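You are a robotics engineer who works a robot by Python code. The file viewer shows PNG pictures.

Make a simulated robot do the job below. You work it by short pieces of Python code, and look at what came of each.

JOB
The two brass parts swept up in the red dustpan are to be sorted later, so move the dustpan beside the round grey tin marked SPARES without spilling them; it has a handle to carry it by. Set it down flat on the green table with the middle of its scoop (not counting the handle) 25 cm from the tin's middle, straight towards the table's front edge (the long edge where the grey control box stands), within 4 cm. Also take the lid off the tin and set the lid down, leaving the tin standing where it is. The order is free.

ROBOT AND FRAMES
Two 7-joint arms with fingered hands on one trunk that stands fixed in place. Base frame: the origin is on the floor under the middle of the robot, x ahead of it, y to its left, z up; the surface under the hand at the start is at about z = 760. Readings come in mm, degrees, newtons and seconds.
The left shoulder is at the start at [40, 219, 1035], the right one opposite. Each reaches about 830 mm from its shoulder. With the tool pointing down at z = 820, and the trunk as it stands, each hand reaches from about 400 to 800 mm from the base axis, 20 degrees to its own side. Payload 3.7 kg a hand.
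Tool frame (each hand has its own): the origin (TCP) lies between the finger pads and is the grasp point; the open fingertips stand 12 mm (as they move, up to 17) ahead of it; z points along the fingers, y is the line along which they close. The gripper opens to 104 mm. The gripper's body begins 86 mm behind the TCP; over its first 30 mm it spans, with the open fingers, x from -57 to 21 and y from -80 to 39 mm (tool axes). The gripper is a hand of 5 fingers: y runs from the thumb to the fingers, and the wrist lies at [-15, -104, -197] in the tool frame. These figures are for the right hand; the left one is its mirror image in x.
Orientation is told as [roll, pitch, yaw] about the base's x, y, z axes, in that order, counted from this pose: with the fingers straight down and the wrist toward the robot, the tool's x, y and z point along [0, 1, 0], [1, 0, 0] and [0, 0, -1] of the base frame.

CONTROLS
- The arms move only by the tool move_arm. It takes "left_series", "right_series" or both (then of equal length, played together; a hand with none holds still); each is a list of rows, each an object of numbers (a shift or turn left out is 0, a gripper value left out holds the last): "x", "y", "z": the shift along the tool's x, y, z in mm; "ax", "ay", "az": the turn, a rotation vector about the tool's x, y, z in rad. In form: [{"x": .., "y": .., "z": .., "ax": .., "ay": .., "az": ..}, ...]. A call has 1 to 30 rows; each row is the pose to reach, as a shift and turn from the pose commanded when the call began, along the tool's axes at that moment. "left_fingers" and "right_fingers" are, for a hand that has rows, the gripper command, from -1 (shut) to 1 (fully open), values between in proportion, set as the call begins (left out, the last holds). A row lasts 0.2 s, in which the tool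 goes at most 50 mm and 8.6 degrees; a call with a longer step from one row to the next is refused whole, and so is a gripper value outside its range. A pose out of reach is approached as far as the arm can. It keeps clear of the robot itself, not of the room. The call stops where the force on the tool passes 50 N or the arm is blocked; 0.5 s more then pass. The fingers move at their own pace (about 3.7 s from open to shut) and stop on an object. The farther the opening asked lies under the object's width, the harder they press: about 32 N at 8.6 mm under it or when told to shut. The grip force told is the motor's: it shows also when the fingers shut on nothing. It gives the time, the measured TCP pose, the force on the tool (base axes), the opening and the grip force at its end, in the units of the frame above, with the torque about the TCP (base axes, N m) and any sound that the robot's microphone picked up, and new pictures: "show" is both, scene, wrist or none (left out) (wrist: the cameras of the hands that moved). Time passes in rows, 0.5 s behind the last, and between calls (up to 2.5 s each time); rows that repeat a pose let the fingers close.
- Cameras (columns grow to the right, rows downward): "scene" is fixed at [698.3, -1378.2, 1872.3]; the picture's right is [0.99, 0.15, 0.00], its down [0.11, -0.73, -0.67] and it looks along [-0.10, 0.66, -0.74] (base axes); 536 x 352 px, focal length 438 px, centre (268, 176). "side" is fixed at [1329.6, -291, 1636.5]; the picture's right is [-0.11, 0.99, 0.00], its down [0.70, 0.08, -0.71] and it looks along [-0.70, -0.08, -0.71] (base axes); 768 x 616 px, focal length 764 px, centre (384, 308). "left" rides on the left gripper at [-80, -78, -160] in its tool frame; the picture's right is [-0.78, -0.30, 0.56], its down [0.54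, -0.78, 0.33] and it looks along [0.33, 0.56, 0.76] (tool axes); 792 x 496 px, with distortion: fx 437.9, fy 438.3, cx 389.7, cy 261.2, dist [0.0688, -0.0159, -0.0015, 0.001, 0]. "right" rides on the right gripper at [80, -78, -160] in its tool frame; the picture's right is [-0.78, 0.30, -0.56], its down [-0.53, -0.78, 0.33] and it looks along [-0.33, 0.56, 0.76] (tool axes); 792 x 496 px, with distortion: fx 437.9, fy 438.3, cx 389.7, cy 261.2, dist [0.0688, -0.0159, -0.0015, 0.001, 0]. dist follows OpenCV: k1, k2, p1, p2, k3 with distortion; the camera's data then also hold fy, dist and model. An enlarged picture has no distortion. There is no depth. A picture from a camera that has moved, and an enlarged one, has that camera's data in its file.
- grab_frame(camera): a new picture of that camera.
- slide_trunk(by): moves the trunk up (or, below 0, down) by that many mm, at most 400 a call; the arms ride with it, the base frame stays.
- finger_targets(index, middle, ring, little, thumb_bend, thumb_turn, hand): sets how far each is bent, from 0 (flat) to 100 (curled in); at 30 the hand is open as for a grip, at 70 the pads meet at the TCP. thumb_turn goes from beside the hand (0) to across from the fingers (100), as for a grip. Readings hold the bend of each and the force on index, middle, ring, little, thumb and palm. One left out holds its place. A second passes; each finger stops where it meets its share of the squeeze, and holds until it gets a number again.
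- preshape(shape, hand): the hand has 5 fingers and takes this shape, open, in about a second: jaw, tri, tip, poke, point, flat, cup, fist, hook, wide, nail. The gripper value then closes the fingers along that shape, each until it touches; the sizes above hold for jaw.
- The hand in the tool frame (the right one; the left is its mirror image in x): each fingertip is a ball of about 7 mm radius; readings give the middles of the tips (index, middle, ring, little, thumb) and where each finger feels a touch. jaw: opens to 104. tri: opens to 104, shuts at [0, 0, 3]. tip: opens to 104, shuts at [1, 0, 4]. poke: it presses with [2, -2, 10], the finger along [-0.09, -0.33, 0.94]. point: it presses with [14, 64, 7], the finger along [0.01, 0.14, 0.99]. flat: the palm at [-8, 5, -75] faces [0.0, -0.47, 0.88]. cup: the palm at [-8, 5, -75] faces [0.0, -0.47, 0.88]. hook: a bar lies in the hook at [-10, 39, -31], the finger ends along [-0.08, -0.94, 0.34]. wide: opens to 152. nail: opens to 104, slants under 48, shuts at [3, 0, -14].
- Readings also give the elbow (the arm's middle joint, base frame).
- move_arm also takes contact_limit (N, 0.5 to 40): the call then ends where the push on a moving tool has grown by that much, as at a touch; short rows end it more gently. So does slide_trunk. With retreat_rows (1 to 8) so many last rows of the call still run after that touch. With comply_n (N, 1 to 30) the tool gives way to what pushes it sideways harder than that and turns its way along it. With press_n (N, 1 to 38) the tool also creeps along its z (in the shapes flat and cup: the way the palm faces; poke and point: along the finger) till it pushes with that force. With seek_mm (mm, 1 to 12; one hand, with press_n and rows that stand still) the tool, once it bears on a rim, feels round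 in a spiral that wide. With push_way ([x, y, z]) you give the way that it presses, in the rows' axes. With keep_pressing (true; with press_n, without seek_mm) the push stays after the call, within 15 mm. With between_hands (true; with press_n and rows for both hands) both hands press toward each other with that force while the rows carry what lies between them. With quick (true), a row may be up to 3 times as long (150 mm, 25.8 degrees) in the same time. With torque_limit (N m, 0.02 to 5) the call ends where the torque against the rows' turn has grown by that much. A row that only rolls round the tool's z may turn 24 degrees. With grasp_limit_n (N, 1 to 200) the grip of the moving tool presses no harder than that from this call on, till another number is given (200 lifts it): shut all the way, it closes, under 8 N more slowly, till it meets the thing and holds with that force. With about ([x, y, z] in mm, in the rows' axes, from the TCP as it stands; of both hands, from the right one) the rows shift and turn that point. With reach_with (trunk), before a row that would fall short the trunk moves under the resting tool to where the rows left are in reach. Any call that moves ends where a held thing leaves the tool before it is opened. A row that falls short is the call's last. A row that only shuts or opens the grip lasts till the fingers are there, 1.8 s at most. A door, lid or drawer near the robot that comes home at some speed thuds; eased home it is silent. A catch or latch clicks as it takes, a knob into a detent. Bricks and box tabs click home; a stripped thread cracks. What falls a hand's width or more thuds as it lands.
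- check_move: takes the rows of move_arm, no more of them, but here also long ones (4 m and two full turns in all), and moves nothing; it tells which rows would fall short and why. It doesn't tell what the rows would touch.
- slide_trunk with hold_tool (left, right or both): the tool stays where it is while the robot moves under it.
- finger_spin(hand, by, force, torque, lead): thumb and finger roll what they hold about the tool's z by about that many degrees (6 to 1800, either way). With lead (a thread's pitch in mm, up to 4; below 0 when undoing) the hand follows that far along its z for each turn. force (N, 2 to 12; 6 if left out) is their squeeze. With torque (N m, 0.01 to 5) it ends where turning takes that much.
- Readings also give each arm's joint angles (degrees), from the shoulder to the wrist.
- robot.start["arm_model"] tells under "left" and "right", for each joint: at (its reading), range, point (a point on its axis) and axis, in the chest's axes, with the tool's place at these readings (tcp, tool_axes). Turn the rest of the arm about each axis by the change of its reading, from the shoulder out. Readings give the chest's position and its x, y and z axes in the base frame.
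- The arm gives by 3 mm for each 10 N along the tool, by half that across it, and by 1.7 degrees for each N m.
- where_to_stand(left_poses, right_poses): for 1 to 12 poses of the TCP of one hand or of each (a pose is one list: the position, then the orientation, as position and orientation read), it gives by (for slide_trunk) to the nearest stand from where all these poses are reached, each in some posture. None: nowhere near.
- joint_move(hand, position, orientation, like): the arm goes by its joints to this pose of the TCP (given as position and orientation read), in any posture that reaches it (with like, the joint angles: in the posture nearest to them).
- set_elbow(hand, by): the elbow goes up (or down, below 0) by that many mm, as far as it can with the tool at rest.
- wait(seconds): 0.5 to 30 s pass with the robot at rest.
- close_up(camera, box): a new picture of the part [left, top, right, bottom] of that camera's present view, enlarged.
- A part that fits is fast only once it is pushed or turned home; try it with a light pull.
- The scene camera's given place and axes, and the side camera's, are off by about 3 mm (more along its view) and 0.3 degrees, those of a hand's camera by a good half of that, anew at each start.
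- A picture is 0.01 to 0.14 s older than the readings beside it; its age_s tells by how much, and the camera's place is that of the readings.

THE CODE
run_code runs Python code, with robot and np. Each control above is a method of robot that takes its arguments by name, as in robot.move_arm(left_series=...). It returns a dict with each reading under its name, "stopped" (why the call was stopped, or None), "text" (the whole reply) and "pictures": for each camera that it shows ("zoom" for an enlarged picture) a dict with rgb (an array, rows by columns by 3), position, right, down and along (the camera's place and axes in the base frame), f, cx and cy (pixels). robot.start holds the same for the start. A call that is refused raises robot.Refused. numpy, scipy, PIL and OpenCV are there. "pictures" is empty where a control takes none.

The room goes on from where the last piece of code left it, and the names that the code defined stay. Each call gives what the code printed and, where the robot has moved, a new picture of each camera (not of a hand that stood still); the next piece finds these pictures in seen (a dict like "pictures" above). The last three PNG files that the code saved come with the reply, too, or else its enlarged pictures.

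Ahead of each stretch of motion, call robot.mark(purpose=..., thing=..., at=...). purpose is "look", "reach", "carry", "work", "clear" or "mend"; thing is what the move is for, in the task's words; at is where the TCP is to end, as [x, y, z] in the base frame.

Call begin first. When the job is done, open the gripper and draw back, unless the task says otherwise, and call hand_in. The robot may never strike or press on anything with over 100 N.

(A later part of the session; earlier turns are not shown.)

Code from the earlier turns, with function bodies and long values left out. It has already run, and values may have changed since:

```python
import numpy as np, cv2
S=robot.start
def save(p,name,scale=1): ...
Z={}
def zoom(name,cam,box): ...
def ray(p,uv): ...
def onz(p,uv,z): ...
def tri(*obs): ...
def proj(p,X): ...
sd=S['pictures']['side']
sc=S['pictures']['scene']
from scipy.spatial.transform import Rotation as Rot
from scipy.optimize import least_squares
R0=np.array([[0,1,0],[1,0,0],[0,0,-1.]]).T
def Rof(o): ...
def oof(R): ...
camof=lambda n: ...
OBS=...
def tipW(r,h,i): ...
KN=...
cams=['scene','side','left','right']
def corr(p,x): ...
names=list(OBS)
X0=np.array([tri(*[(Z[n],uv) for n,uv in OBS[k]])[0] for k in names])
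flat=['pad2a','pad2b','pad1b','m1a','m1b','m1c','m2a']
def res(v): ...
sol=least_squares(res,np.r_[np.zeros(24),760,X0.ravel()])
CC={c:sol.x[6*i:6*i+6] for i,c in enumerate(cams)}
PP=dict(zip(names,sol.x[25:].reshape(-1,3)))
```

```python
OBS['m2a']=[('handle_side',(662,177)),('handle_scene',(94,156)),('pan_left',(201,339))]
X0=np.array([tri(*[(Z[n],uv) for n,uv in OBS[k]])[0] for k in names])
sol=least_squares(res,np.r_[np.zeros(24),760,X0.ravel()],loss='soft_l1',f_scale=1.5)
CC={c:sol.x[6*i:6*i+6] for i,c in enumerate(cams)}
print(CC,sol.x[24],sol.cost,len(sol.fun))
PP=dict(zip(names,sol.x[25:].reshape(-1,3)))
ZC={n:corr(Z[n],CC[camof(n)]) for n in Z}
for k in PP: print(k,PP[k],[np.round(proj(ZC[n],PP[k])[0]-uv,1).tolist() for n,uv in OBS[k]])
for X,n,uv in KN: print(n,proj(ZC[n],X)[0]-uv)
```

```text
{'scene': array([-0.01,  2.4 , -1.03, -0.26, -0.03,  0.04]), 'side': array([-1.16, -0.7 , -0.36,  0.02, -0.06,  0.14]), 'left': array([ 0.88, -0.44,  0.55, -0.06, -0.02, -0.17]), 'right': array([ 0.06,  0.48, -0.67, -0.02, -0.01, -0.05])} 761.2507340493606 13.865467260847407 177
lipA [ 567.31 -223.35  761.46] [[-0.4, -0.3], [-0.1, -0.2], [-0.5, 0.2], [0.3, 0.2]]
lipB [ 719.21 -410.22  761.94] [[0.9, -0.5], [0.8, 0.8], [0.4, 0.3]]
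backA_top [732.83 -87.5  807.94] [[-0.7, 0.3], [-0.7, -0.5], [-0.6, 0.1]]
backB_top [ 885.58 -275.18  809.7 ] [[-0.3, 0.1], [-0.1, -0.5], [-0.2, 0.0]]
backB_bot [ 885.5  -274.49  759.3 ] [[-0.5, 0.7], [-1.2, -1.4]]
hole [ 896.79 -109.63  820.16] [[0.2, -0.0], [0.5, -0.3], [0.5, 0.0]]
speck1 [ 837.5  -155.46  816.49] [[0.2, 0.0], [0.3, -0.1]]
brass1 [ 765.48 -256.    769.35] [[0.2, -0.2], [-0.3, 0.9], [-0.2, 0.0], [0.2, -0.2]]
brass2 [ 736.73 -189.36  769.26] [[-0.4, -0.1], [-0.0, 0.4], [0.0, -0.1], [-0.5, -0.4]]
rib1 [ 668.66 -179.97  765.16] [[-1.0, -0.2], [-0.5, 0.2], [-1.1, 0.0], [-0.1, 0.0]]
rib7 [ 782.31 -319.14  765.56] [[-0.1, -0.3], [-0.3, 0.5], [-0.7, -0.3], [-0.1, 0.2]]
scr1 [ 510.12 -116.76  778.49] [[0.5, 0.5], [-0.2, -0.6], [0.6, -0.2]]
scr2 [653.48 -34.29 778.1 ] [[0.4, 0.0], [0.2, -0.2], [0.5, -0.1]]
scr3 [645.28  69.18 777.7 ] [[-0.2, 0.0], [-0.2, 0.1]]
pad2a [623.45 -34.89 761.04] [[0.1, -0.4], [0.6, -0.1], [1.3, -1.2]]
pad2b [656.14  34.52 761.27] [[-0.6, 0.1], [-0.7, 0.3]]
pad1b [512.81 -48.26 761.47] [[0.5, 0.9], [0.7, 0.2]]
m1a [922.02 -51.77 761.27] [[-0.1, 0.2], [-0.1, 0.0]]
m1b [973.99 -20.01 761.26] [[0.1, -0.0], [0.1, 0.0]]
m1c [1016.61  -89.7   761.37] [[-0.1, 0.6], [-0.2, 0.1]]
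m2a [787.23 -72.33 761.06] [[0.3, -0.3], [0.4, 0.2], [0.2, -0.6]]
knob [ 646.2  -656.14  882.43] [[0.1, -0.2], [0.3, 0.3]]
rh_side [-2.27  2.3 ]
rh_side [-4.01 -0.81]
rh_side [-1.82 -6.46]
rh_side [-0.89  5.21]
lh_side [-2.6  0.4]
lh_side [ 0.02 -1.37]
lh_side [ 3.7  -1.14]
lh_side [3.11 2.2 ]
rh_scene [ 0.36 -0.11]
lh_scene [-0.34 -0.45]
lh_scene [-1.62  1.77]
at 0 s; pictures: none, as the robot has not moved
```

```python
ZT=761.0
lipM=(PP['lipA']+PP['lipB'])/2; backM=(PP['backA_top']+PP['backB_top'])/2
w=(PP['lipB']-PP['lipA']+PP['backB_top']-PP['backA_top']);w[2]=0;w/=np.linalg.norm(w)
up=np.array([0,0,1.]);h=np.cross(up,w)
print('h',h,np.degrees(np.arctan2(h[1],h[0])),'w',w,lipM,backM,(backM-lipM)@h)
O=np.array([backM[0],backM[1],ZT])
def pan(X): return np.array([(X-O)@h,(X-O)@w,X[2]-ZT])
for k in ['lipA','lipB','backA_top','backB_top','hole','speck1','brass1','brass2']: print(k,pan(PP[k]))
# handle silhouettes
sil={'handle_side':[(160,163),(200,213),(260,280),(310,330),(365,388),(420,444),(480,510),(520,550),(225,76),(295,143),(360,210),(405,258),(465,320),(520,385),(560,430)],
'handle_left':[(330,177),(410,180),(480,184),(560,189),(650,196),(320,259),(400,268),(480,275),(560,281),(605,284)],
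'handle_scene':[(135,203),(180,179),(220,158),(255,142),(160,232),(200,212),(240,191),(275,172)],
'pan_right':[(341,3),(348,38),(386,3),(393,48)]}
def hres(v):
    b0,z0,sl,a,bb,tp=v;r=[]
    for n,L in sil.items():
        for uv in L:
            o,d=ray(ZC[n],uv);t=np.linspace(400,1800,14001);X=o+t[:,None]*d-O
            s=X@h;k=1+tp*np.clip(s,0,130)/100
            q=np.sqrt(((X@w-b0)/(a*k))**2+((X[:,2]-z0-sl*s)/(bb*k))**2)
            r.append((q.min()-1)*10)
    return r
hs=least_squares(hres,[0.1,45,.05,12,9,0.01],diff_step=1e-2);print(hs.x,np.round(hs.fun,1))
print('tip',pan(tri((ZC['handle_side'],(625,575)),(ZC['handle_left'],(244,222)),(ZC['handle_scene'],(301,143)))[0]))
sdC=corr(sd,CC['side']);scC=corr(sc,CC['scene'])
E=np.array([onz(ZC['box_side'],uv,ZT) for uv in [(525,76),(765,236)]]+[onz(ZC['cl_side'],uv,ZT) for uv in [(372,80),(643,264)]]+[onz(ZC['cl_scene'],uv,ZT) for uv in [(0,174),(244,65)]])
print(E); e=np.linalg.svd(E-E.mean(0))[2][0];print(e,np.degrees(np.arctan2(e[1],e[0])))
# tin circles
def circfit(obs,x0,fixz=None):
    def f(v):
        z=fixz if fixz is not None else v[3]
        return [np.linalg.norm(onz(ZC[n],uv,z)[:2]-v[:2])-v[2] for n,uv in obs]
    s=least_squares(f,x0);return s.x,np.round(s.fun,1)
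print('bottom',circfit([('tin_side',u) for u in [(225,503),(280,549),(360,566),(450,551),(530,503),(575,440)]]+[('tin_scene',u) for u in [(165,265),(200,298),(250,311),(300,298),(333,267)]]+[('tin_right',u) for u in [(256,350),(265,410),(295,460),(268,305)]],[646,-656,48,761]))
print('lid lower',circfit([('tin_side',u) for u in [(175,357),(230,392),(310,404),(400,389),(480,347),(535,292)]]+[('tin_scene',u) for u in [(180,215),(215,236),(255,241),(300,231),(335,205)]],[646,-656,50,840]))
for n,l,r_ in [('tin_side',(285,162),(363,156)),('tin_scene',(236,118),(275,118)),('tin_side',(312,193),(353,188))]:
    print('knob width',np.linalg.norm(onz(ZC[n],l,877)-onz(ZC[n],r_,877)))
print('knob centre',tri((ZC['tin_side'],(324,159)),(ZC['tin_scene'],(255.5,117.5))))
print('stem base',tri((ZC['tin_side'],(332,189)),(ZC['tin_scene'],(255,131))))
```

```text
h [ 0.78  0.63 -0.  ] 39.124011753678495 w [ 0.63 -0.78  0.  ] [ 643.26 -316.78  761.7 ] [ 809.2  -181.34  808.82] 214.19628449254392
lipA [-214.16 -120.05    0.46]
lipB [-214.23  120.78    0.94]
backA_top [  -0.04 -120.99   46.94]
backB_top [  0.04 120.99  48.7 ]
hole [113.2   -0.37  59.16]
speck1 [38.28 -2.23 55.49]
brass1 [-81.03  30.33   8.35]
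brass2 [-61.28 -39.51   8.26]
[-0.1  42.03  0.08 12.08 10.85 -0.02] [-0.4  0.4  0.7  0.3  0.2 -0.1  0.  -0.3 -0.5  0.3  0.4  0.3  0.3 -0.5
 -0.9 -0.3  0.   0.  -0.1 -0.5  0.2  0.6  0.5  0.2 -0.  -0.4  0.3  0.7
 -0.  -0.2  0.  -0.2 -0.7 -0.7 -0.9  0.7 -0.1]
tip [128.37  -1.16  50.06]
[[-542.09 -892.75  761.  ]
 [-338.5  -688.56  761.  ]
 [ 384.64   30.97  761.  ]
 [ 497.6   142.06  761.  ]
 [ 376.24   18.02  761.  ]
 [ 587.03  227.6   761.  ]]
[0.71 0.7  0.  ] 44.7980045148019
bottom (array([ 645.67, -656.25,   54.99,  763.53]), array([ 0.7,  0.5,  0.2,  0.1, -0.4, -0.4,  0.2, -0.1, -0.1, -0.8, -0.2,
        0.2,  0.6, -0.4,  0.1]))
lid lower (array([ 645.46, -656.14,   57.05,  839.18]), array([ 1.1,  1.2,  0.5, -0. , -0.7,  0.2,  0.2,  0.6, -0.6, -1.3, -1.3]))
knob width 21.394402924329516
knob width 21.64082917088976
knob width 11.121784794096685
knob centre (array([ 646.1 , -656.56,  877.05]), [0.2, 0.2])
stem base (array([ 646.17, -656.76,  864.73]), [0.1, 0.1])
at 0 s; pictures: none, as the robot has not moved
```

```python
TIN=np.array([646.0,-656.3]); nF=np.array([-e[1],e[0]]); 
if nF[0]>0:nF=-nF
GOAL=TIN+250*nF; print('goal',GOAL)
def toTool(r,hd,X): return Rof(r[hd+'_orientation']).T@(X-np.array(r[hd+'_position']))
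J={'iMCP':((340,155),(320,112)),'iPIP':((313,360),(343,184)),'iDIP':((294,471),(356,222)),'iTip':((282,541),(365,241)),
'mMCP':((447,170),(333,88)),'mPIP':((424,398),(379,161)),'mDIP':((388,512),(381,207)),'tIP':((256,187),(175,192)),'tMCP':((275,95),(194,141))}
for k,(u1,u2) in J.items():
    X,r_=tri((ZC['lh_side'],u1),(ZC['lh_scene'],u2));print(k,toTool(S,'left',X)*[-1,1,1],r_)
J={'lMCP':((228,108),(301,231)),'lPIP':((232,272),(332,276)),'lDIP':((233,364),(350,296)),'rMCP':((300,135),(326,220)),'rPIP':((297,335),(363,268)),'rDIP':((297,459),(374,299))}
for k,(u1,u2) in J.items():
    X,r_=tri((ZC['rh_side'],u1),(ZC['rh_scene'],u2));print(k,toTool(S,'right',X),r_)
AM=S['arm_model']['right']
q0=np.array(AM['at']);pts=np.array(AM['point']);axs=np.array(AM['axis']);rng=np.array(AM['range'])
CA=np.array(S['chest axes']).T;CP=np.array(S['chest position'])
def fk(q,dz=0):
    R=np.eye(3);t=np.zeros(3);Ps=[]
    for i in range(7):
        Ps.append(R@pts[i]+t)
        Ri=Rot.from_rotvec(axs[i]/np.linalg.norm(axs[i])*np.radians(q[i]-q0[i])).as_matrix()
        t=t+R@(pts[i]-Ri@pts[i]);R=R@Ri
    c=CP+[0,0,dz]
    return c+CA@(R@np.array(AM['tcp'])+t),CA@R@np.array(AM['tool_axes']).T,[c+CA@p for p in Ps]
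p,R,Ps=fk(q0);print(p,oof(R),Ps[1],Ps[3],Ps[5],R.T@(Ps[5]-p))
for el in (2,10,15,20,30,45):
    q=q0.copy();q[3]=el;_,_,Ps=fk(q);print(el,np.linalg.norm(Ps[5]-Ps[1]))
```

```text
goal [ 469.85 -478.9 ]
iMCP [ 11.87  30.54 -79.61] [0.9, 0.9]
iPIP [  8.    44.14 -35.36] [1.3, 1.3]
iDIP [  6.82  52.32 -11.3 ] [1.2, 1.2]
iTip [ 6.05 58.42  2.21] [0.2, 0.2]
mMCP [ -9.6   35.49 -81.81] [0.2, 0.2]
mPIP [-11.19  62.46 -40.34] [1.2, 1.2]
mDIP [-11.52  64.83 -11.25] [1.1, 1.1]
tIP [  0.18 -53.85 -16.6 ] [0.3, 0.3]
tMCP [  6.15 -40.94 -51.37] [1.0, 1.0]
lMCP [-49.32  20.77 -83.39] [0.5, 0.5]
lPIP [-47.42  37.03 -49.05] [2.0, 2.0]
lDIP [-45.76  47.65 -31.58] [1.3, 1.3]
rMCP [-31.31  32.93 -82.34] [1.4, 1.4]
rPIP [-29.4   54.37 -43.7 ] [1.0, 1.0]
rDIP [-28.15  59.68 -15.75] [0.2, 0.2]
[ 330.36 -362.47 1107.98] [-0.08 -0.05 -0.02] [  40.54 -218.99 1035.82] [ 125.95 -523.15 1070.91] [ 225.8  -377.17 1305.08] [ -15.   -104.38 -197.17]
2 610.5926787506327
10 611.1536730994566
15 609.9943692018778
20 607.6758709076115
30 599.581316186975
45 578.9283444400847
at 0 s; pictures: none, as the robot has not moved
```

```python
ha=(h+0.08*up);ha/=np.linalg.norm(ha);hu=np.cross(w,ha)
def grasp(s,th,ph,dn=0,dy=0):
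    th,ph=np.radians([th,ph])
    y=np.cos(ph)*w+np.sin(ph)*hu;n=-np.sin(ph)*w+np.cos(ph)*hu
    x=np.cos(th)*ha+np.sin(th)*n;z=np.sin(th)*ha-np.cos(th)*n
    return O+42*up+s*ha+dn*n+dy*y,np.stack([x,y,z],1)
WR=np.array([-15,-104.4,-197.2]);SH=np.array([40.5,-219,1035.8])
def row(p0,Rr,p,R):
    d=Rr.T@(p-p0);a=Rot.from_matrix(Rr.T@R).as_rotvec()
    return dict(x=float(d[0]),y=float(d[1]),z=float(d[2]),ax=float(a[0]),ay=float(a[1]),az=float(a[2]))
pc=np.array(S['right_position']);Rc=Rof(S['right_orientation'])
print(hu)
for g in [(50,0,0),(27,25,35),(27,30,35),(30,35,20),(30,35,25),(30,35,30),(32,40,15),(32,40,25),(36,45,15),(36,45,25)]:
    p,R=grasp(*g);W=p+R@WR
    r=robot.where_to_stand(right_poses=[list(map(float,np.r_[p,oof(R)]))])
    print(g,np.linalg.det(R).round(2),p,oof(R),W,np.linalg.norm((W-SH)[:2]).round(),r['text'][:200])
p,R=grasp(32,40,25)
print(robot.check_move(right_series=[row(pc,Rc,p+[-30,0,60],R),row(pc,Rc,p,R)])['text'])
print('holder1 top',tri((ZC['cl_side'],(141,58)),(ZC['cl_left'],(622,320)),(ZC['cl_scene'],(85,188))),tri((ZC['cl_side'],(177,46)),(ZC['cl_left'],(586,374))))
print('panel top',onz(scC,(905/3,52/3),1050),'panel foot',onz(ZC['cl_scene'],(244,135),775),onz(ZC['cl_scene'],(500,130),775))
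```

```text
[-0.06 -0.05  1.  ]
(50, 0, 0) 1.0 [ 847.87 -149.89  806.99] [  4.57   0.   -50.88] [ 758.19  -88.26 1002.36] 730.0 by: None
(27, 25, 35) 1.0 [ 830.08 -164.36  805.15] [ 30.58 -34.87 -54.07] [633.74 -86.37 878.49] 608.0 by: None
(27, 30, 35) 1.0 [ 830.08 -164.36  805.15] [ 35.58 -34.87 -54.07] [626.16 -99.27 869.89] 598.0 by: None
(30, 35, 20) 1.0 [ 832.4  -162.47  805.39] [ 39.87 -19.93 -52.54] [ 633.84 -130.09  903.05] 600.0 by: None
(30, 35, 25) 1.0 [ 832.4  -162.47  805.39] [ 40.04 -24.91 -53.01] [ 629.1  -122.56  889.57] 596.0 by: None
(30, 35, 30) 1.0 [ 832.4  -162.47  805.39] [ 40.28 -29.89 -53.51] [ 625.17 -115.92  875.38] 594.0 by: None
(32, 40, 15) 1.0 [ 833.95 -161.21  805.55] [ 44.73 -14.95 -52.1 ] [ 633.53 -147.06  903.76] 597.0 by: None
(32, 40, 25) 1.0 [ 833.95 -161.21  805.55] [ 45.04 -24.91 -53.01] [ 624.42 -132.63  878.31] 590.0 by: None
(36, 45, 15) 1.0 [ 837.04 -158.7   805.87] [ 49.73 -14.95 -52.1 ] [ 630.31 -153.88  891.02] 593.0 by: None
(36, 45, 25) 1.0 [ 837.04 -158.7   805.87] [ 50.04 -24.91 -53.01] [ 622.45 -141.09  866.32] 587.0 by: None
every row is in reach
right fingertips at the last pose, as now bent (base frame): [[869.0, -198.0, 833.0], [864.0, -209.0, 822.0], [855.0, -221.0, 814.0], [833.0, -234.0, 815.0], [802.0, -117.0, 781.0]]
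holder1 top (array([ 479.75, -106.29,  852.64]), [0.5, 0.5, 0.7]) (array([470.15, -88.87, 852.33]), [0.2, 0.2])
panel top [ 598.2   157.34 1050.  ] panel foot [600.17  93.13 775.  ] [842.5  136.54 775.  ]
at 0 s; pictures: scene, side
```

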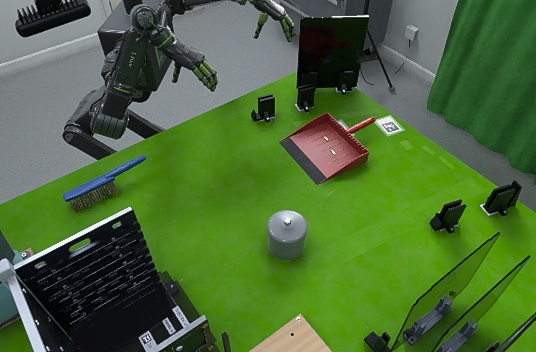

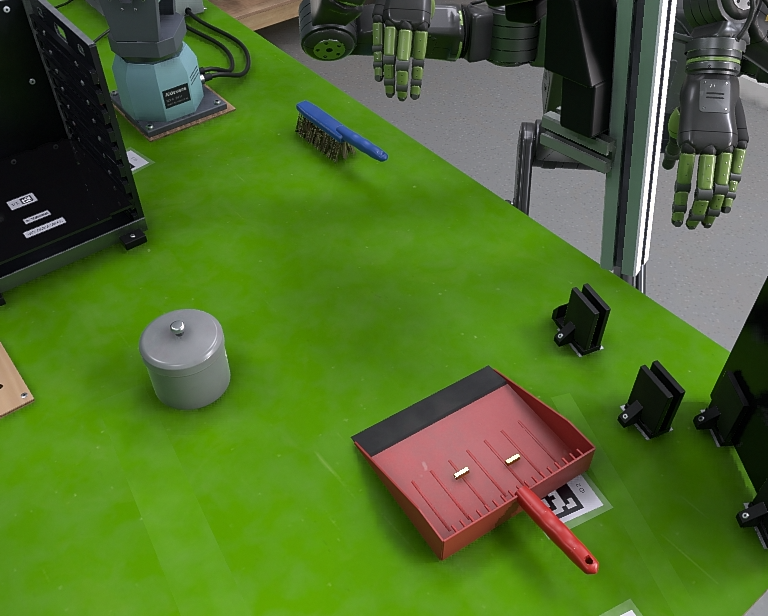

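```python
for g in [(50,0,0),(27,20,30),(27,25,35),(27,30,20),(30,35,10),(30,35,20),(32,40,15),(36,45,15),(36,45,0),(50,45,15),(60,45,20),(66,50,20)]:
    p,R=grasp(*g);W=p+R@WR
    r=robot.check_move(right_series=[row(pc,Rc,p+[-60,0,60],R),row(pc,Rc,p,R)])
    print(g,W,np.linalg.norm((W-SH)[:2]).round(),np.linalg.norm((W-SH)).round(),r['text'].split('right fingertips')[0])
p,R=grasp(32,40,25)
for dx in (10,20,40,60):
    print(dx,robot.where_to_stand(right_poses=[list(map(float,np.r_[p-[dx,0,0],oof(R)]))])['text'])
```

```text
(50, 0, 0) [ 758.19  -88.26 1002.36] 730.0 730.0 right hand would fall short: row 1, 2 (row 1: the arm is stretched; short by 63.0 mm and 5.0 degrees; no clear posture reaches the last pose from here; with reach_with the robot looks for a place from which the rows are in reach)

(27, 20, 30) [646.7  -80.84 902.16] 622.0 636.0 right hand would fall short: row 2 (row 2: the arm is stretched; short by 30.0 mm and 0.0 degrees; no clear posture reaches the last pose from here; with reach_with the robot looks for a place from which the rows are in reach)

(27, 25, 35) [633.74 -86.37 878.49] 608.0 628.0 right hand would fall short: row 2 (row 2: the arm is stretched; short by 19.0 mm and 0.0 degrees; the last pose is in reach with the trunk moved by -100.0 mm; with reach_with the robot looks for a place from which the rows are in reach)

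(27, 30, 20) [ 639.36 -121.04  913.61] 607.0 619.0 right hand would fall short: row 2 (row 2: joint 4 at its end (1 is at the shoulder); short by 9.0 mm and 0.0 degrees; the last pose is in reach with the trunk moved by -50.0 mm; with reach_with the robot looks for a place from which the rows are in reach)

(30, 35, 10) [ 645.6  -147.65  927.45] 609.0 619.0 right hand would fall short: row 2 (row 2: the arm is stretched; short by 8.0 mm and 0.0 degrees; the last pose is in reach with the trunk moved by -50.0 mm; with reach_with the robot looks for a place from which the rows are in reach)

(30, 35, 20) [ 633.84 -130.09  903.05] 600.0 614.0 right hand would fall short: row 2 (row 2: the arm is stretched; short by 3.0 mm and 0.0 degrees; the last pose is in reach with the trunk moved by -50.0 mm; with reach_with the robot looks for a place from which the rows are in reach)

(32, 40, 15) [ 633.53 -147.06  903.76] 597.0 612.0 every row is in reach

(36, 45, 15) [ 630.31 -153.88  891.02] 593.0 611.0 every row is in reach

(36, 45, 0) [ 647.16 -178.57  922.33] 608.0 619.0 right hand would fall short: row 2 (row 2: the arm is stretched; short by 8.0 mm and 0.0 degrees; the last pose is in reach with the trunk moved by -50.0 mm; with reach_with the robot looks for a place from which the rows are in reach)

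(50, 45, 15) [ 641.13 -145.07  892.14] 605.0 622.0 right hand would fall short: row 2 (row 2: the arm is stretched; short by 10.0 mm and 0.0 degrees; the last pose is in reach with the trunk moved by -50.0 mm; with reach_with the robot looks for a place from which the rows are in reach)

(60, 45, 20) [ 644.58 -131.98  880.91] 610.0 630.0 right hand would fall short: row 2 (row 2: the arm is stretched; short by 19.0 mm and 0.0 degrees; the last pose is in reach with the trunk moved by -100.0 mm; with reach_with the robot looks for a place from which the rows are in reach)

(66, 50, 20) [ 644.69 -137.87  867.83] 610.0 632.0 right hand would fall short: row 2 (row 2: the arm is stretched; short by 22.0 mm and 0.0 degrees; the last pose is in reach with the trunk moved by -150.0 mm; with reach_with the robot looks for a place from which the rows are in reach)

10 by: None
20 by: -100.0
40 by: -100.0
60 by: -100.0
at 0 s; pictures: scene, side
```

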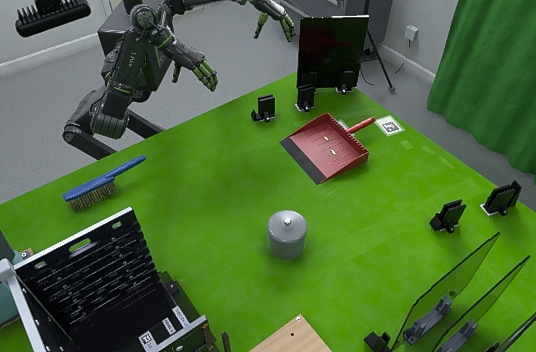

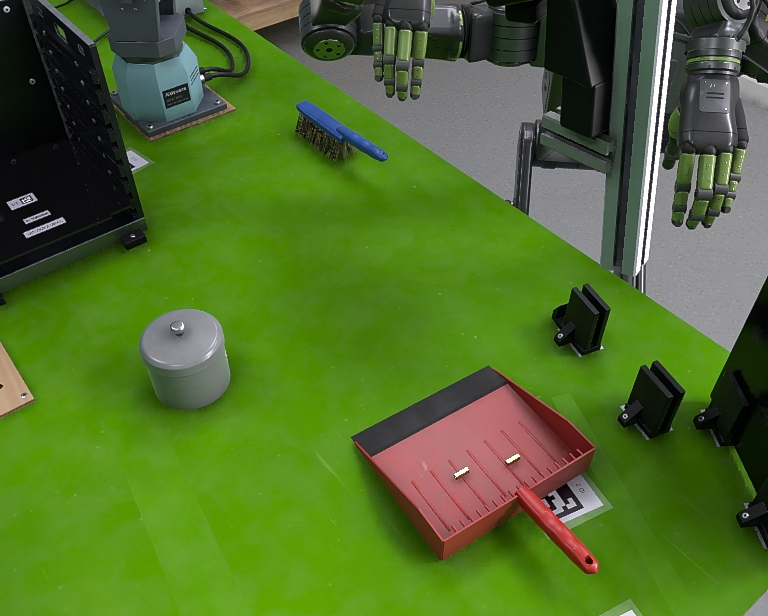

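```python
pG,RG=grasp(33,38,18)
robot.mark(purpose='reach',thing='dustpan handle',at=[float(v) for v in pG])
r=robot.preshape(shape='tri',hand='right')
r=robot.slide_trunk(by=-70);last=r
print(r['text'])
def cz(name,cam,X,half,p=None):
    base={'side':sdC,'scene':scC}.get(cam,p)
    u,v=proj(base,X)[0];H,Wd=base['rgb'].shape[:2];hh=half*H/Wd
    q=zoom(name,cam,[int(max(0,u-half)),int(max(0,v-hh)),int(min(Wd,u+half)),int(min(H,v+hh))]);ZC[name]=corr(q,CC[cam]);return ZC[name]
pc=np.array(r['right_position'])
cz('t_side','side',pc+[30,-15,40],70);cz('t_scene','scene',pc+[0,-15,60],46)
```

```text
time: 2.3
left_position: [514.8, -19.8, 993.9]
left_orientation: [0.0, 0.2, 0.0]
left_wrist_force: [-0.2, -0.7, -0.6]
left_moment: [0.01, 0.0, 0.04]
left_grip_width: 103.6
left_grip_force: 0.0
left_shape: jaw
left_bend: [30.0, 30.0, 30.0, 30.0, 30.0, 97.0]
left_finger forces: [0.0, 0.1, 0.0, 0.1, 0.1, 0.0]
left_fingertips: [[-6.3, 57.5, 3.2], [11.0, 58.7, 4.2], [28.2, 60.1, -0.1], [43.2, 57.6, -18.4], [0.5, -59.1, 1.6]]
left_joint angles: [101.6, 6.6, -60.8, 81.6, 59.6, -109.4, 63.1]
left_elbow: [349.9, 238.6, 1034.3]
right_position: [330.5, -364.5, 1036.2]
right_orientation: [0.1, 0.0, 0.0]
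right_wrist_force: [0.5, -0.7, 0.0]
right_moment: [-0.01, 0.01, -0.01]
right_grip_width: 102.4
right_grip_force: 0.1
right_shape: tri
right_bend: [31.0, 30.0, 95.0, 96.0, 30.0, 97.0]
right_finger forces: [0.0, 0.0, 0.1, 0.0, 0.1, 0.0]
right_fingertips: [[8.2, 58.0, 2.6], [-8.6, 59.4, 4.3], [-25.1, -8.3, -55.1], [-36.3, -7.7, -61.1], [-1.0, -60.2, 1.8]]
right_joint angles: [103.7, 75.5, -41.9, 114.4, 95.5, -115.5, 37.7]
right_elbow: [128.2, -524.5, 1001.6]
trunk travel left (down, up): [-202.0, 270.0]
chest position: [0.4, -2.2, 963.6]
chest axes: [[1.0, 0.0, -0.0008], [0.0, 1.0, 0.0019], [0.0008, -0.0019, 1.0]]
t_side (616, 768, 3) 4165.9 291.3 1439.2
t_scene (352, 536, 3) 2554.4 705.0 694.5
at 2 s; pictures: scene, right, left, side, t_side.png, t_scene.png
```

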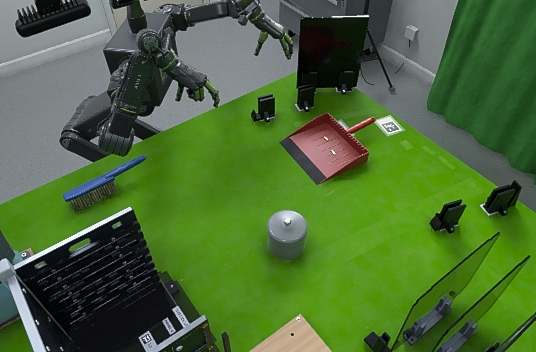

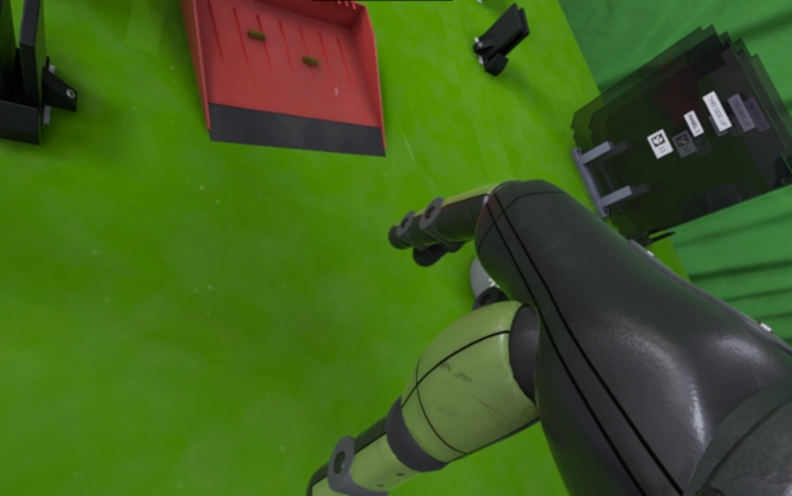

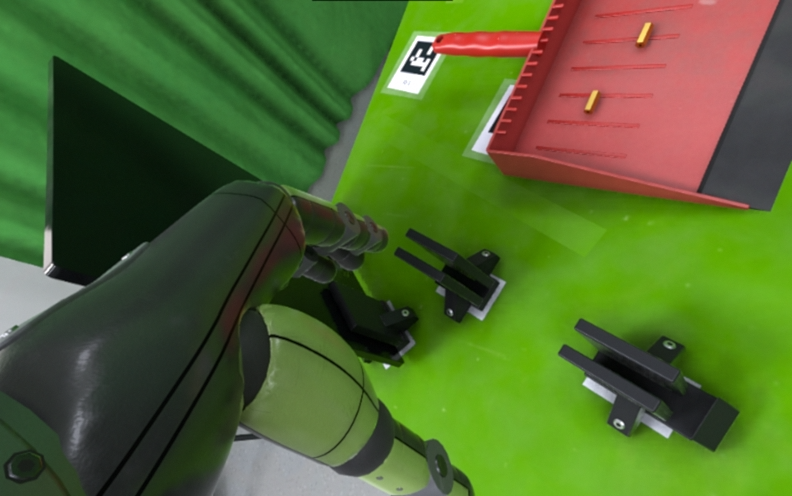

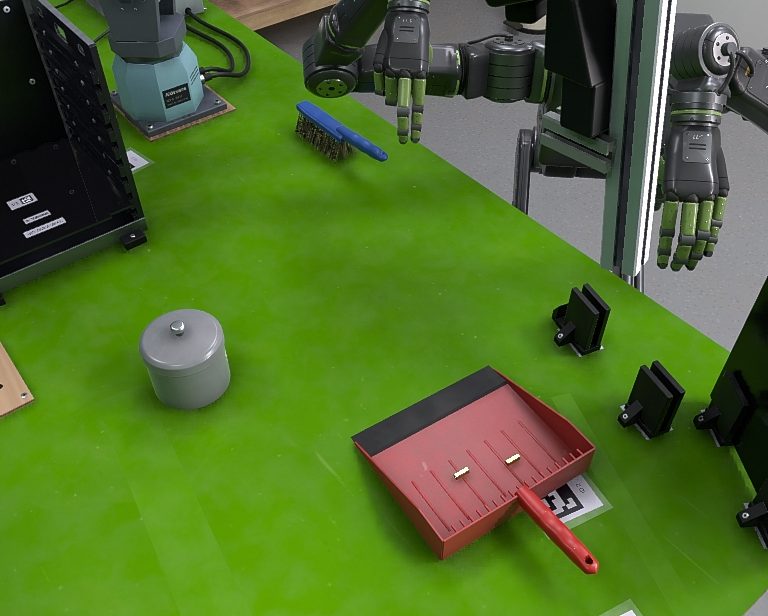

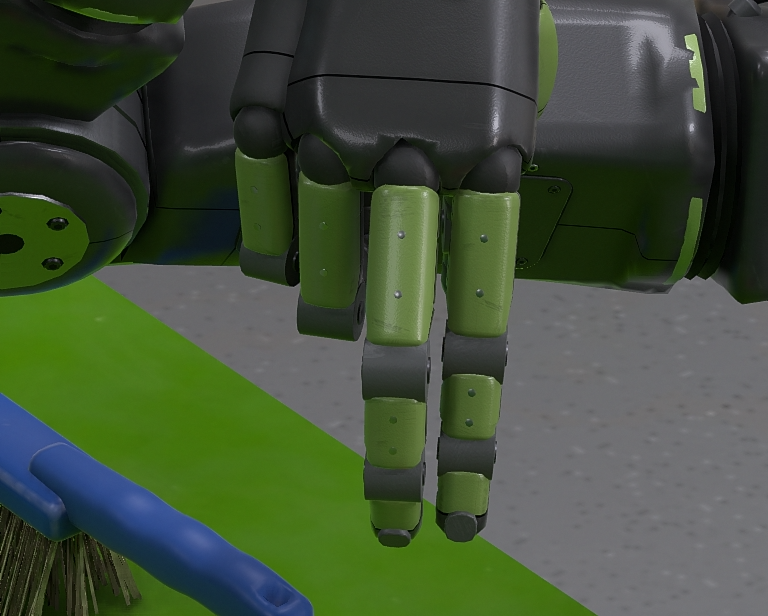

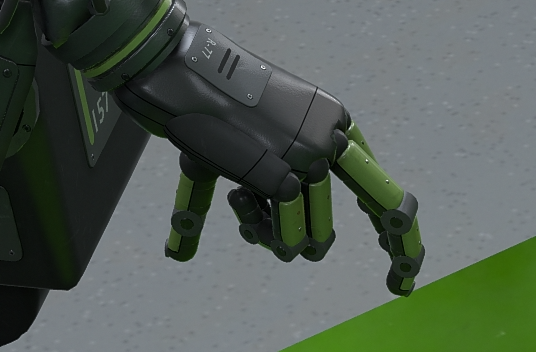

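```python
for k,(u1,u2) in {'rPIP':((329,312),(317,247)),'lPIP':((268,260),(287,248))}.items():
    X,r_=tri((ZC['t_side'],u1),(ZC['t_scene'],u2));print(k,toTool(last,'right',X),r_)
def handpts(op):
    yy=op/2+7.5;L=[]
    def chain(name,P,rs):
        P=np.array(P,float)
        for i in range(len(P)-1):
            for t in np.linspace(0,1,8): L.append((name,P[i]*(1-t)+P[i+1]*t,rs[i]*(1-t)+rs[i+1]*t))
    chain('index',[(12,30,-80),(9,yy*.5+20,-34),(8,yy*.85+6,-11),(8,yy,5)],[10,10,9,7.5])
    chain('middle',[(-10,35,-82),(-9,yy*.5+34,-34),(-9,yy*.85+16,-8),(-9,yy,5)],[10,10,9,7.5])
    chain('ring',[(-31,33,-82),(-29,34,-38),(-26,5,-42),(-25,-8,-55)],[10,11,9.5,7.5])
    chain('little',[(-49,21,-83),(-44,21,-45),(-39,1,-48),(-36,-8,-61)],[10,10,9,7.5])
    chain('thumb',[(8,-33,-100),(6,-yy*.45-16,-51),(0,-yy*.8-8,-15),(0,-yy,4)],[17,13,10,8])
    chain('palm',[(-40,15,-90),(-35,-35,-120)],[18,22])
    chain('wrist',[(-15,-50,-128),(-15,-104,-197)],[33,45])
    return [l[0] for l in L],np.array([l[1] for l in L]),np.array([l[2] for l in L])
def boxd(Q,lo,hi): return np.linalg.norm(np.maximum(0,np.maximum(np.array(lo)-Q,Q-np.array(hi))),axis=1)
def clear(p,R,op):
    n,Pp,rs=handpts(op);X=p+Pp@R.T-O;Q=np.stack([X@h,X@w,X[:,2]],1)
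    d=np.min([boxd(Q,(-3,-121,0),(0,121,49)),boxd(Q,(-12,-110,44),(0,110,48)),boxd(Q,(-214,-121,0),(0,121,12)),boxd(Q,(-100,-121,0),(0,-118,49)),boxd(Q,(-214,-121,0),(0,-118,34)),Q[:,2]],0)-rs
    return {k:round(float(min(d[i] for i in range(len(n)) if n[i]==k))) for k in dict.fromkeys(n)}
SH=np.array([39.3,-219.3,964.5])
for th in (25,30,35,40):
  for ph in (15,25,35):
    for s in (28,34,40):
        p,R=grasp(s,th,ph);W=p+R@WR;d=np.linalg.norm(W-SH)
        if d<612: print((s,th,ph),W.round(),d.round(),clear(p,R,44))
```

```text
rPIP [-31.2   24.81 -34.18] [1.5, 1.5]
lPIP [-47.79  15.44 -44.12] [0.4, 0.4]
(28, 30, 25) [ 635. -112.  900.] 609.0 {'index': 25, 'middle': 11, 'ring': 7, 'little': 14, 'thumb': 4, 'palm': 48, 'wrist': 33}
(28, 30, 35) [627. -99. 870.] 607.0 {'index': 27, 'middle': 13, 'ring': 6, 'little': 13, 'thumb': 0, 'palm': 33, 'wrist': 13}
(28, 35, 15) [ 638. -140.  916.] 606.0 {'index': 22, 'middle': 7, 'ring': 5, 'little': 13, 'thumb': 5, 'palm': 46, 'wrist': 46}
(34, 35, 15) [ 642. -136.  916.] 611.0 {'index': 27, 'middle': 11, 'ring': 4, 'little': 8, 'thumb': 10, 'palm': 42, 'wrist': 47}
(28, 35, 25) [ 628. -124.  889.] 601.0 {'index': 24, 'middle': 10, 'ring': 5, 'little': 13, 'thumb': 1, 'palm': 46, 'wrist': 26}
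(34, 35, 25) [ 632. -120.  890.] 606.0 {'index': 29, 'middle': 15, 'ring': 3, 'little': 8, 'thumb': 6, 'palm': 42, 'wrist': 27}
(40, 35, 25) [ 637. -116.  890.] 611.0 {'index': 34, 'middle': 20, 'ring': 3, 'little': 3, 'thumb': 11, 'palm': 38, 'wrist': 27}
(28, 35, 35) [ 621. -111.  860.] 600.0 {'index': 26, 'middle': 13, 'ring': 4, 'little': 12, 'thumb': -3, 'palm': 32, 'wrist': 5}
(34, 35, 35) [ 625. -108.  861.] 605.0 {'index': 31, 'middle': 19, 'ring': 2, 'little': 7, 'thumb': 2, 'palm': 33, 'wrist': 6}
(40, 35, 35) [ 630. -104.  861.] 610.0 {'index': 36, 'middle': 24, 'ring': 2, 'little': 2, 'thumb': 7, 'palm': 33, 'wrist': 6}
(28, 40, 15) [ 630. -150.  903.] 598.0 {'index': 20, 'middle': 5, 'ring': 2, 'little': 13, 'thumb': 2, 'palm': 44, 'wrist': 38}
(34, 40, 15) [ 635. -146.  904.] 603.0 {'index': 25, 'middle': 10, 'ring': 0, 'little': 7, 'thumb': 7, 'palm': 40, 'wrist': 39}
(40, 40, 15) [ 640. -142.  904.] 608.0 {'index': 30, 'middle': 14, 'ring': 0, 'little': 1, 'thumb': 12, 'palm': 36, 'wrist': 39}
(28, 40, 25) [ 621. -135.  878.] 594.0 {'index': 23, 'middle': 10, 'ring': 2, 'little': 13, 'thumb': -2, 'palm': 44, 'wrist': 18}
(34, 40, 25) [ 626. -131.  878.] 599.0 {'index': 28, 'middle': 14, 'ring': 0, 'little': 7, 'thumb': 3, 'palm': 40, 'wrist': 18}
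(40, 40, 25) [ 631. -128.  879.] 604.0 {'index': 32, 'middle': 19, 'ring': 0, 'little': 1, 'thumb': 8, 'palm': 35, 'wrist': 19}
(28, 40, 35) [ 615. -124.  850.] 595.0 {'index': 25, 'middle': 13, 'ring': 2, 'little': 12, 'thumb': -6, 'palm': 33, 'wrist': -3}
(34, 40, 35) [ 620. -120.  850.] 600.0 {'index': 30, 'middle': 18, 'ring': -1, 'little': 7, 'thumb': -2, 'palm': 33, 'wrist': -2}
(40, 40, 35) [ 625. -117.  851.] 605.0 {'index': 34, 'middle': 23, 'ring': -1, 'little': 1, 'thumb': 3, 'palm': 33, 'wrist': -2}
at 2 s; pictures: none, as the robot has not moved
```

```python
from scipy.special import comb
def cur(r=None):
    r=r or last;return np.array(r['right_position'],float),Rof(r['right_orientation'])
def bez(C,t):
    n=len(C)-1;return sum(comb(n,i)*t**i*(1-t)**(n-i)*np.array(C[i],float) for i in range(n+1))
def ease(t): return 0.5-0.5*np.cos(np.pi*t)
def path(ctrl,R1,n,start=None,rot=(0,1)):
    p0,Rr=start or cur();rv=Rot.from_matrix(Rr.T@R1).as_rotvec();out=[]
    C=[p0]+list(ctrl);T=np.linspace(0,1,400);B=np.array([bez(C,t) for t in T]);Ls=np.r_[0,np.cumsum(np.linalg.norm(np.diff(B,axis=0),axis=1))]+T*1e-6
    for i in range(1,n+1):
        u=ease(i/n);t=np.interp(u*Ls[-1],Ls,T);k=ease(np.clip((i/n-rot[0])/(rot[1]-rot[0]),0,1))
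        out.append((bez(C,t),Rr@Rot.from_rotvec(rv*k).as_matrix()))
    return out
def rows(poses,start=None):
    p0,Rr=start or cur();return [row(p0,Rr,p,R) for p,R in poses]
def steps(poses,start=None):
    L=[start or cur()]+poses
    return max(np.linalg.norm(L[i+1][0]-L[i][0]) for i in range(len(poses))),max(np.degrees(Rot.from_matrix(L[i][1].T@L[i+1][1]).magnitude()) for i in range(len(poses)))
def rep(r):
    print('stopped',r['stopped']);print('\n'.join(l for l in r['text'].split('\n') if not l.startswith('left_') and not l.startswith('chest axes')))
gv=lambda op:op/52-1
pG,RG=grasp(28,34,18,dn=1);print(np.linalg.norm(pG+RG@WR-SH),clear(pG,RG,44))
pP,_=grasp(26,34,18,dn=42)
for dn in (30,20,10): print(clear(grasp(27,34,18,dn=dn)[0],RG,44))
ps=path([np.array([620,-300,1000]),pP+[-45,-10,70],pP],RG,21,rot=(0,.92));print(steps(ps))
ck=robot.check_move(right_series=rows(ps+[(pG,RG)]));print(ck['text'],ck.keys())
if ck['text'].startswith('every'):
    robot.mark(purpose='reach',thing='dustpan handle',at=[float(v) for v in pG])
    last=robot.move_arm(right_series=rows(ps),right_fingers=gv(46));rep(last);print(pP,oof(RG))
    cz('g_side','side',pG+[-20,0,30],90);cz('g_scene','scene',pG+[-20,0,30],46)
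```

```text
605.0417294592896 {'index': 23, 'middle': 9, 'ring': 6, 'little': 14, 'thumb': 5, 'palm': 47, 'wrist': 43}
{'index': 40, 'middle': 23, 'ring': 33, 'little': 35, 'thumb': 19, 'palm': 70, 'wrist': 66}
{'index': 34, 'middle': 18, 'ring': 24, 'little': 27, 'thumb': 13, 'palm': 62, 'wrist': 58}
{'index': 28, 'middle': 12, 'ring': 15, 'little': 20, 'thumb': 8, 'palm': 55, 'wrist': 50}
(np.float64(43.118440964767146), np.float64(4.99785838035127))
every row is in reach
right fingertips at the last pose, as now bent (base frame): [[870.0, -201.0, 827.0], [863.0, -213.0, 817.0], [778.0, -184.0, 830.0], [768.0, -192.0, 828.0], [797.0, -118.0, 787.0]] dict_keys(['stopped', 'text', 'every row is in reach', 'right fingertips at the last pose, as now bent (base frame)', 'pictures'])
stopped None
time: 7.6
right_position: [819.0, -158.1, 846.1]
right_orientation: [38.7, -18.3, -52.2]
right_wrist_force: [0.2, 0.1, -0.7]
right_moment: [-0.04, -0.02, 0.01]
right_grip_width: 46.1
right_grip_force: 0.0
right_shape: tri
right_bend: [52.0, 53.0, 95.0, 96.0, 52.0, 100.0]
right_finger forces: [0.0, 0.0, 0.0, 0.0, 0.1, 0.0]
right_fingertips: [[9.1, 30.1, 4.3], [-8.8, 29.1, 3.8], [-24.2, -6.3, -56.0], [-36.0, -8.8, -62.7], [-0.2, -31.7, 2.6]]
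right_joint angles: [82.4, 8.5, -69.8, 39.1, 14.9, -54.8, 104.0]
right_elbow: [352.8, -248.6, 927.9]
right joints allow a turn about the tool's z of: [20.0, -60.0]
trunk travel left (down, up): [-202.0, 270.0]
chest position: [2.7, -0.7, 965.7]
[ 818.65 -156.93  844.89] [ 38.81 -17.94 -52.36]
g_side (616, 768, 3) 3246.5 -278.7 -429.1
g_scene (352, 536, 3) 2554.4 -203.9 490.6
at 8 s; pictures: scene, right, side, g_side.png, g_scene.png
```

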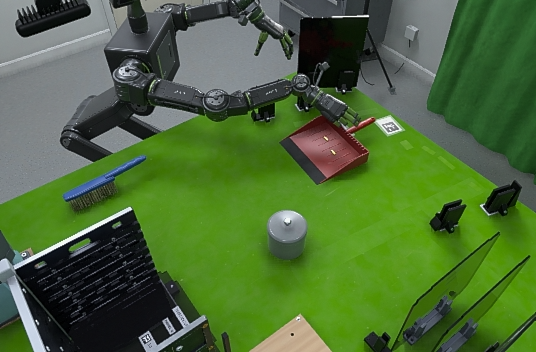

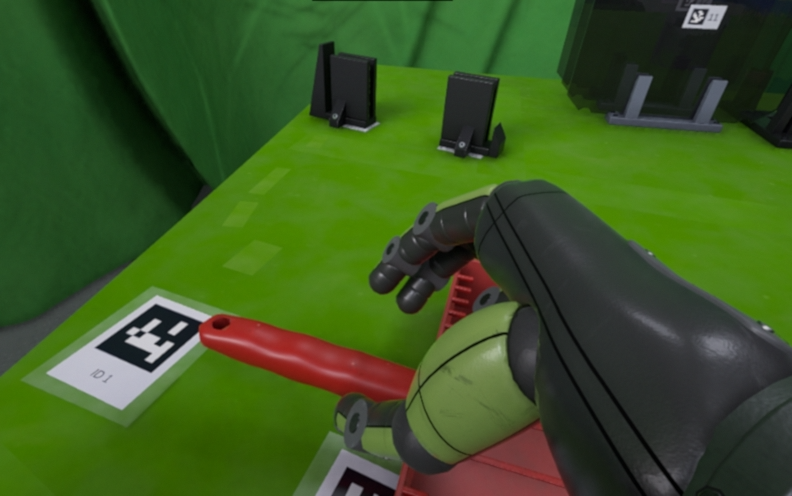

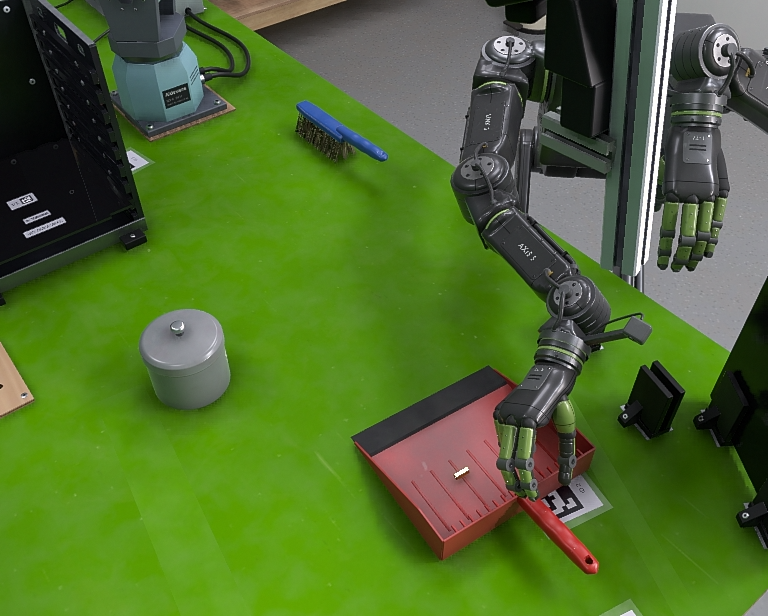

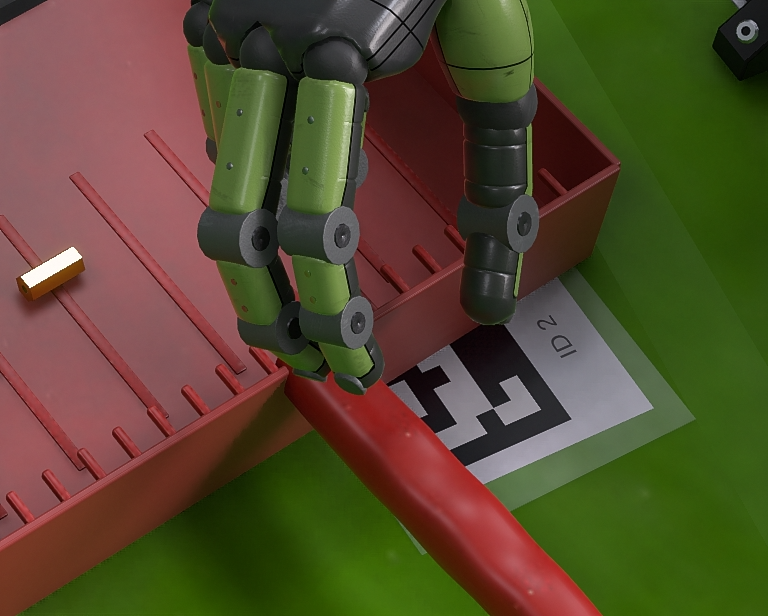

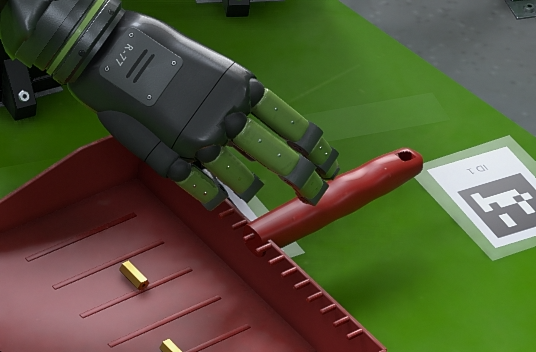

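```python
pr=corr(seen['right'],CC['right'])
for k in ('hole','m1a','m1b','m1c','m2a'): print(k,proj(pr,PP[k]))
for i in (0,1,4): print(i,proj(ZC['g_side'],tipW(last,'right',i)),proj(ZC['g_scene'],tipW(last,'right',i)),proj(pr,tipW(last,'right',i)),pan(tipW(last,'right',i)))
L=robot.grab_frame(camera='left')['pictures']['left'];save(L,'left.png')
pl=corr(L,CC['left'])
for i in (0,1,4): print(i,proj(pl,tipW(last,'right',i)))
print(proj(pl,PP['hole']))
```

```text
hole [[222.71 320.96]]
m1a [[123.05 407.8 ]]
m1b [[ 47.36 372.25]]
m1c [[157.32 294.12]]
m2a [[240.25 628.04]]
0 [[362.67 369.18]] [[328.68 168.25]] [[380.85 278.8 ]] [31.41 16.22 96.77]
1 [[317.56 354.65]] [[309.43 191.64]] [[409.23 299.11]] [17.08 18.33 86.2 ]
4 [[489.79 299.07]] [[255.54 148.73]] [[354.12 412.02]] [ 24.41 -41.23  73.1 ]
0 [[499.03 -13.76]]
1 [[517.47  -8.65]]
4 [[489.64  58.1 ]]
[[441.08  36.61]]
at 8 s; pictures: left.png
```

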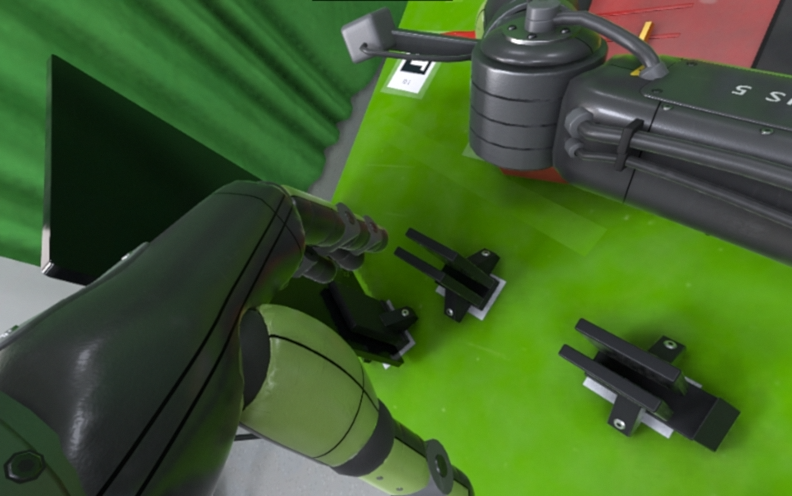

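```python
pG,RG=grasp(28,34,18,dn=0.5)
robot.mark(purpose='reach',thing='dustpan handle',at=[float(v) for v in pG])
last=robot.move_arm(right_series=rows(path([pG],RG,7)),contact_limit=6);rep(last);print(pG,oof(RG))
if last['stopped'] is None and np.linalg.norm(cur()[0]-pG)<3.5:
    last=robot.move_arm(right_series=[{}],right_fingers=-1);rep(last)
for i in (0,1,4): print(i,pan(tipW(last,'right',i)))
cz('g_side','side',pG+[-20,0,10],90);cz('g_scene','scene',pG+[-20,0,10],46)
```

```text
stopped None
time: 9.9
right_position: [831.1, -162.3, 804.6]
right_orientation: [38.9, -17.7, -52.3]
right_wrist_force: [-0.8, 0.7, 0.7]
right_moment: [-0.02, 0.02, -0.01]
right_grip_width: 46.1
right_grip_force: 0.1
right_shape: tri
right_bend: [52.0, 53.0, 95.0, 96.0, 52.0, 100.0]
right_finger forces: [0.0, 0.0, 0.1, 0.0, 0.0, 0.1]
right_fingertips: [[9.1, 30.1, 4.3], [-8.8, 29.1, 3.8], [-24.2, -6.3, -56.0], [-36.0, -8.8, -62.7], [-0.2, -31.7, 2.6]]
right_joint angles: [80.4, 4.1, -69.7, 27.5, 12.8, -46.3, 105.3]
right_elbow: [355.6, -223.3, 919.9]
right joints allow a turn about the tool's z of: [0.0, -70.0]
trunk travel left (down, up): [-202.0, 270.0]
chest position: [2.8, -0.6, 965.7]
[ 830.73 -163.63  805.71] [ 38.81 -17.94 -52.36]
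stopped None
time: 11.8
right_position: [830.2, -161.5, 804.1]
right_orientation: [38.9, -17.6, -52.3]
right_wrist_force: [0.1, -0.8, 0.0]
right_mean force: [0.0, -0.01, -0.1]
right_moment: [0.03, 0.0, 0.11]
right_grip_width: 16.3
right_grip_force: 32.0
right_shape: tri
right_bend: [62.0, 65.0, 98.0, 99.0, 63.0, 100.0]
right_finger forces: [15.3, 14.4, 0.0, 0.1, 29.5, 0.0]
right_fingertips: [[6.6, 16.8, 3.9], [-14.1, 13.5, 4.3], [-25.1, -6.5, -59.4], [-35.8, -6.6, -65.8], [-0.2, -14.9, 1.8]]
right_touch: [[7.6, 13.6, 3.3], [-12.0, 9.5, 2.2], -, -, [-1.5, -10.8, 1.8]]
right_joint angles: [80.5, 3.7, -69.6, 26.8, 13.0, -46.0, 105.1]
right_elbow: [357.8, -221.1, 919.2]
right joints allow a turn about the tool's z of: [0.0, -70.0]
trunk travel left (down, up): [-202.0, 270.0]
chest position: [2.9, -0.6, 965.7]
0 [36.   13.72 49.24]
1 [20.13 14.2  35.55]
4 [ 30.13 -15.86  37.14]
g_side (616, 768, 3) 3260.6 -273.1 -472.8
g_scene (352, 536, 3) 2530.0 -193.6 461.6
at 12 s; pictures: scene, right, side, g_side.png, g_scene.png
```

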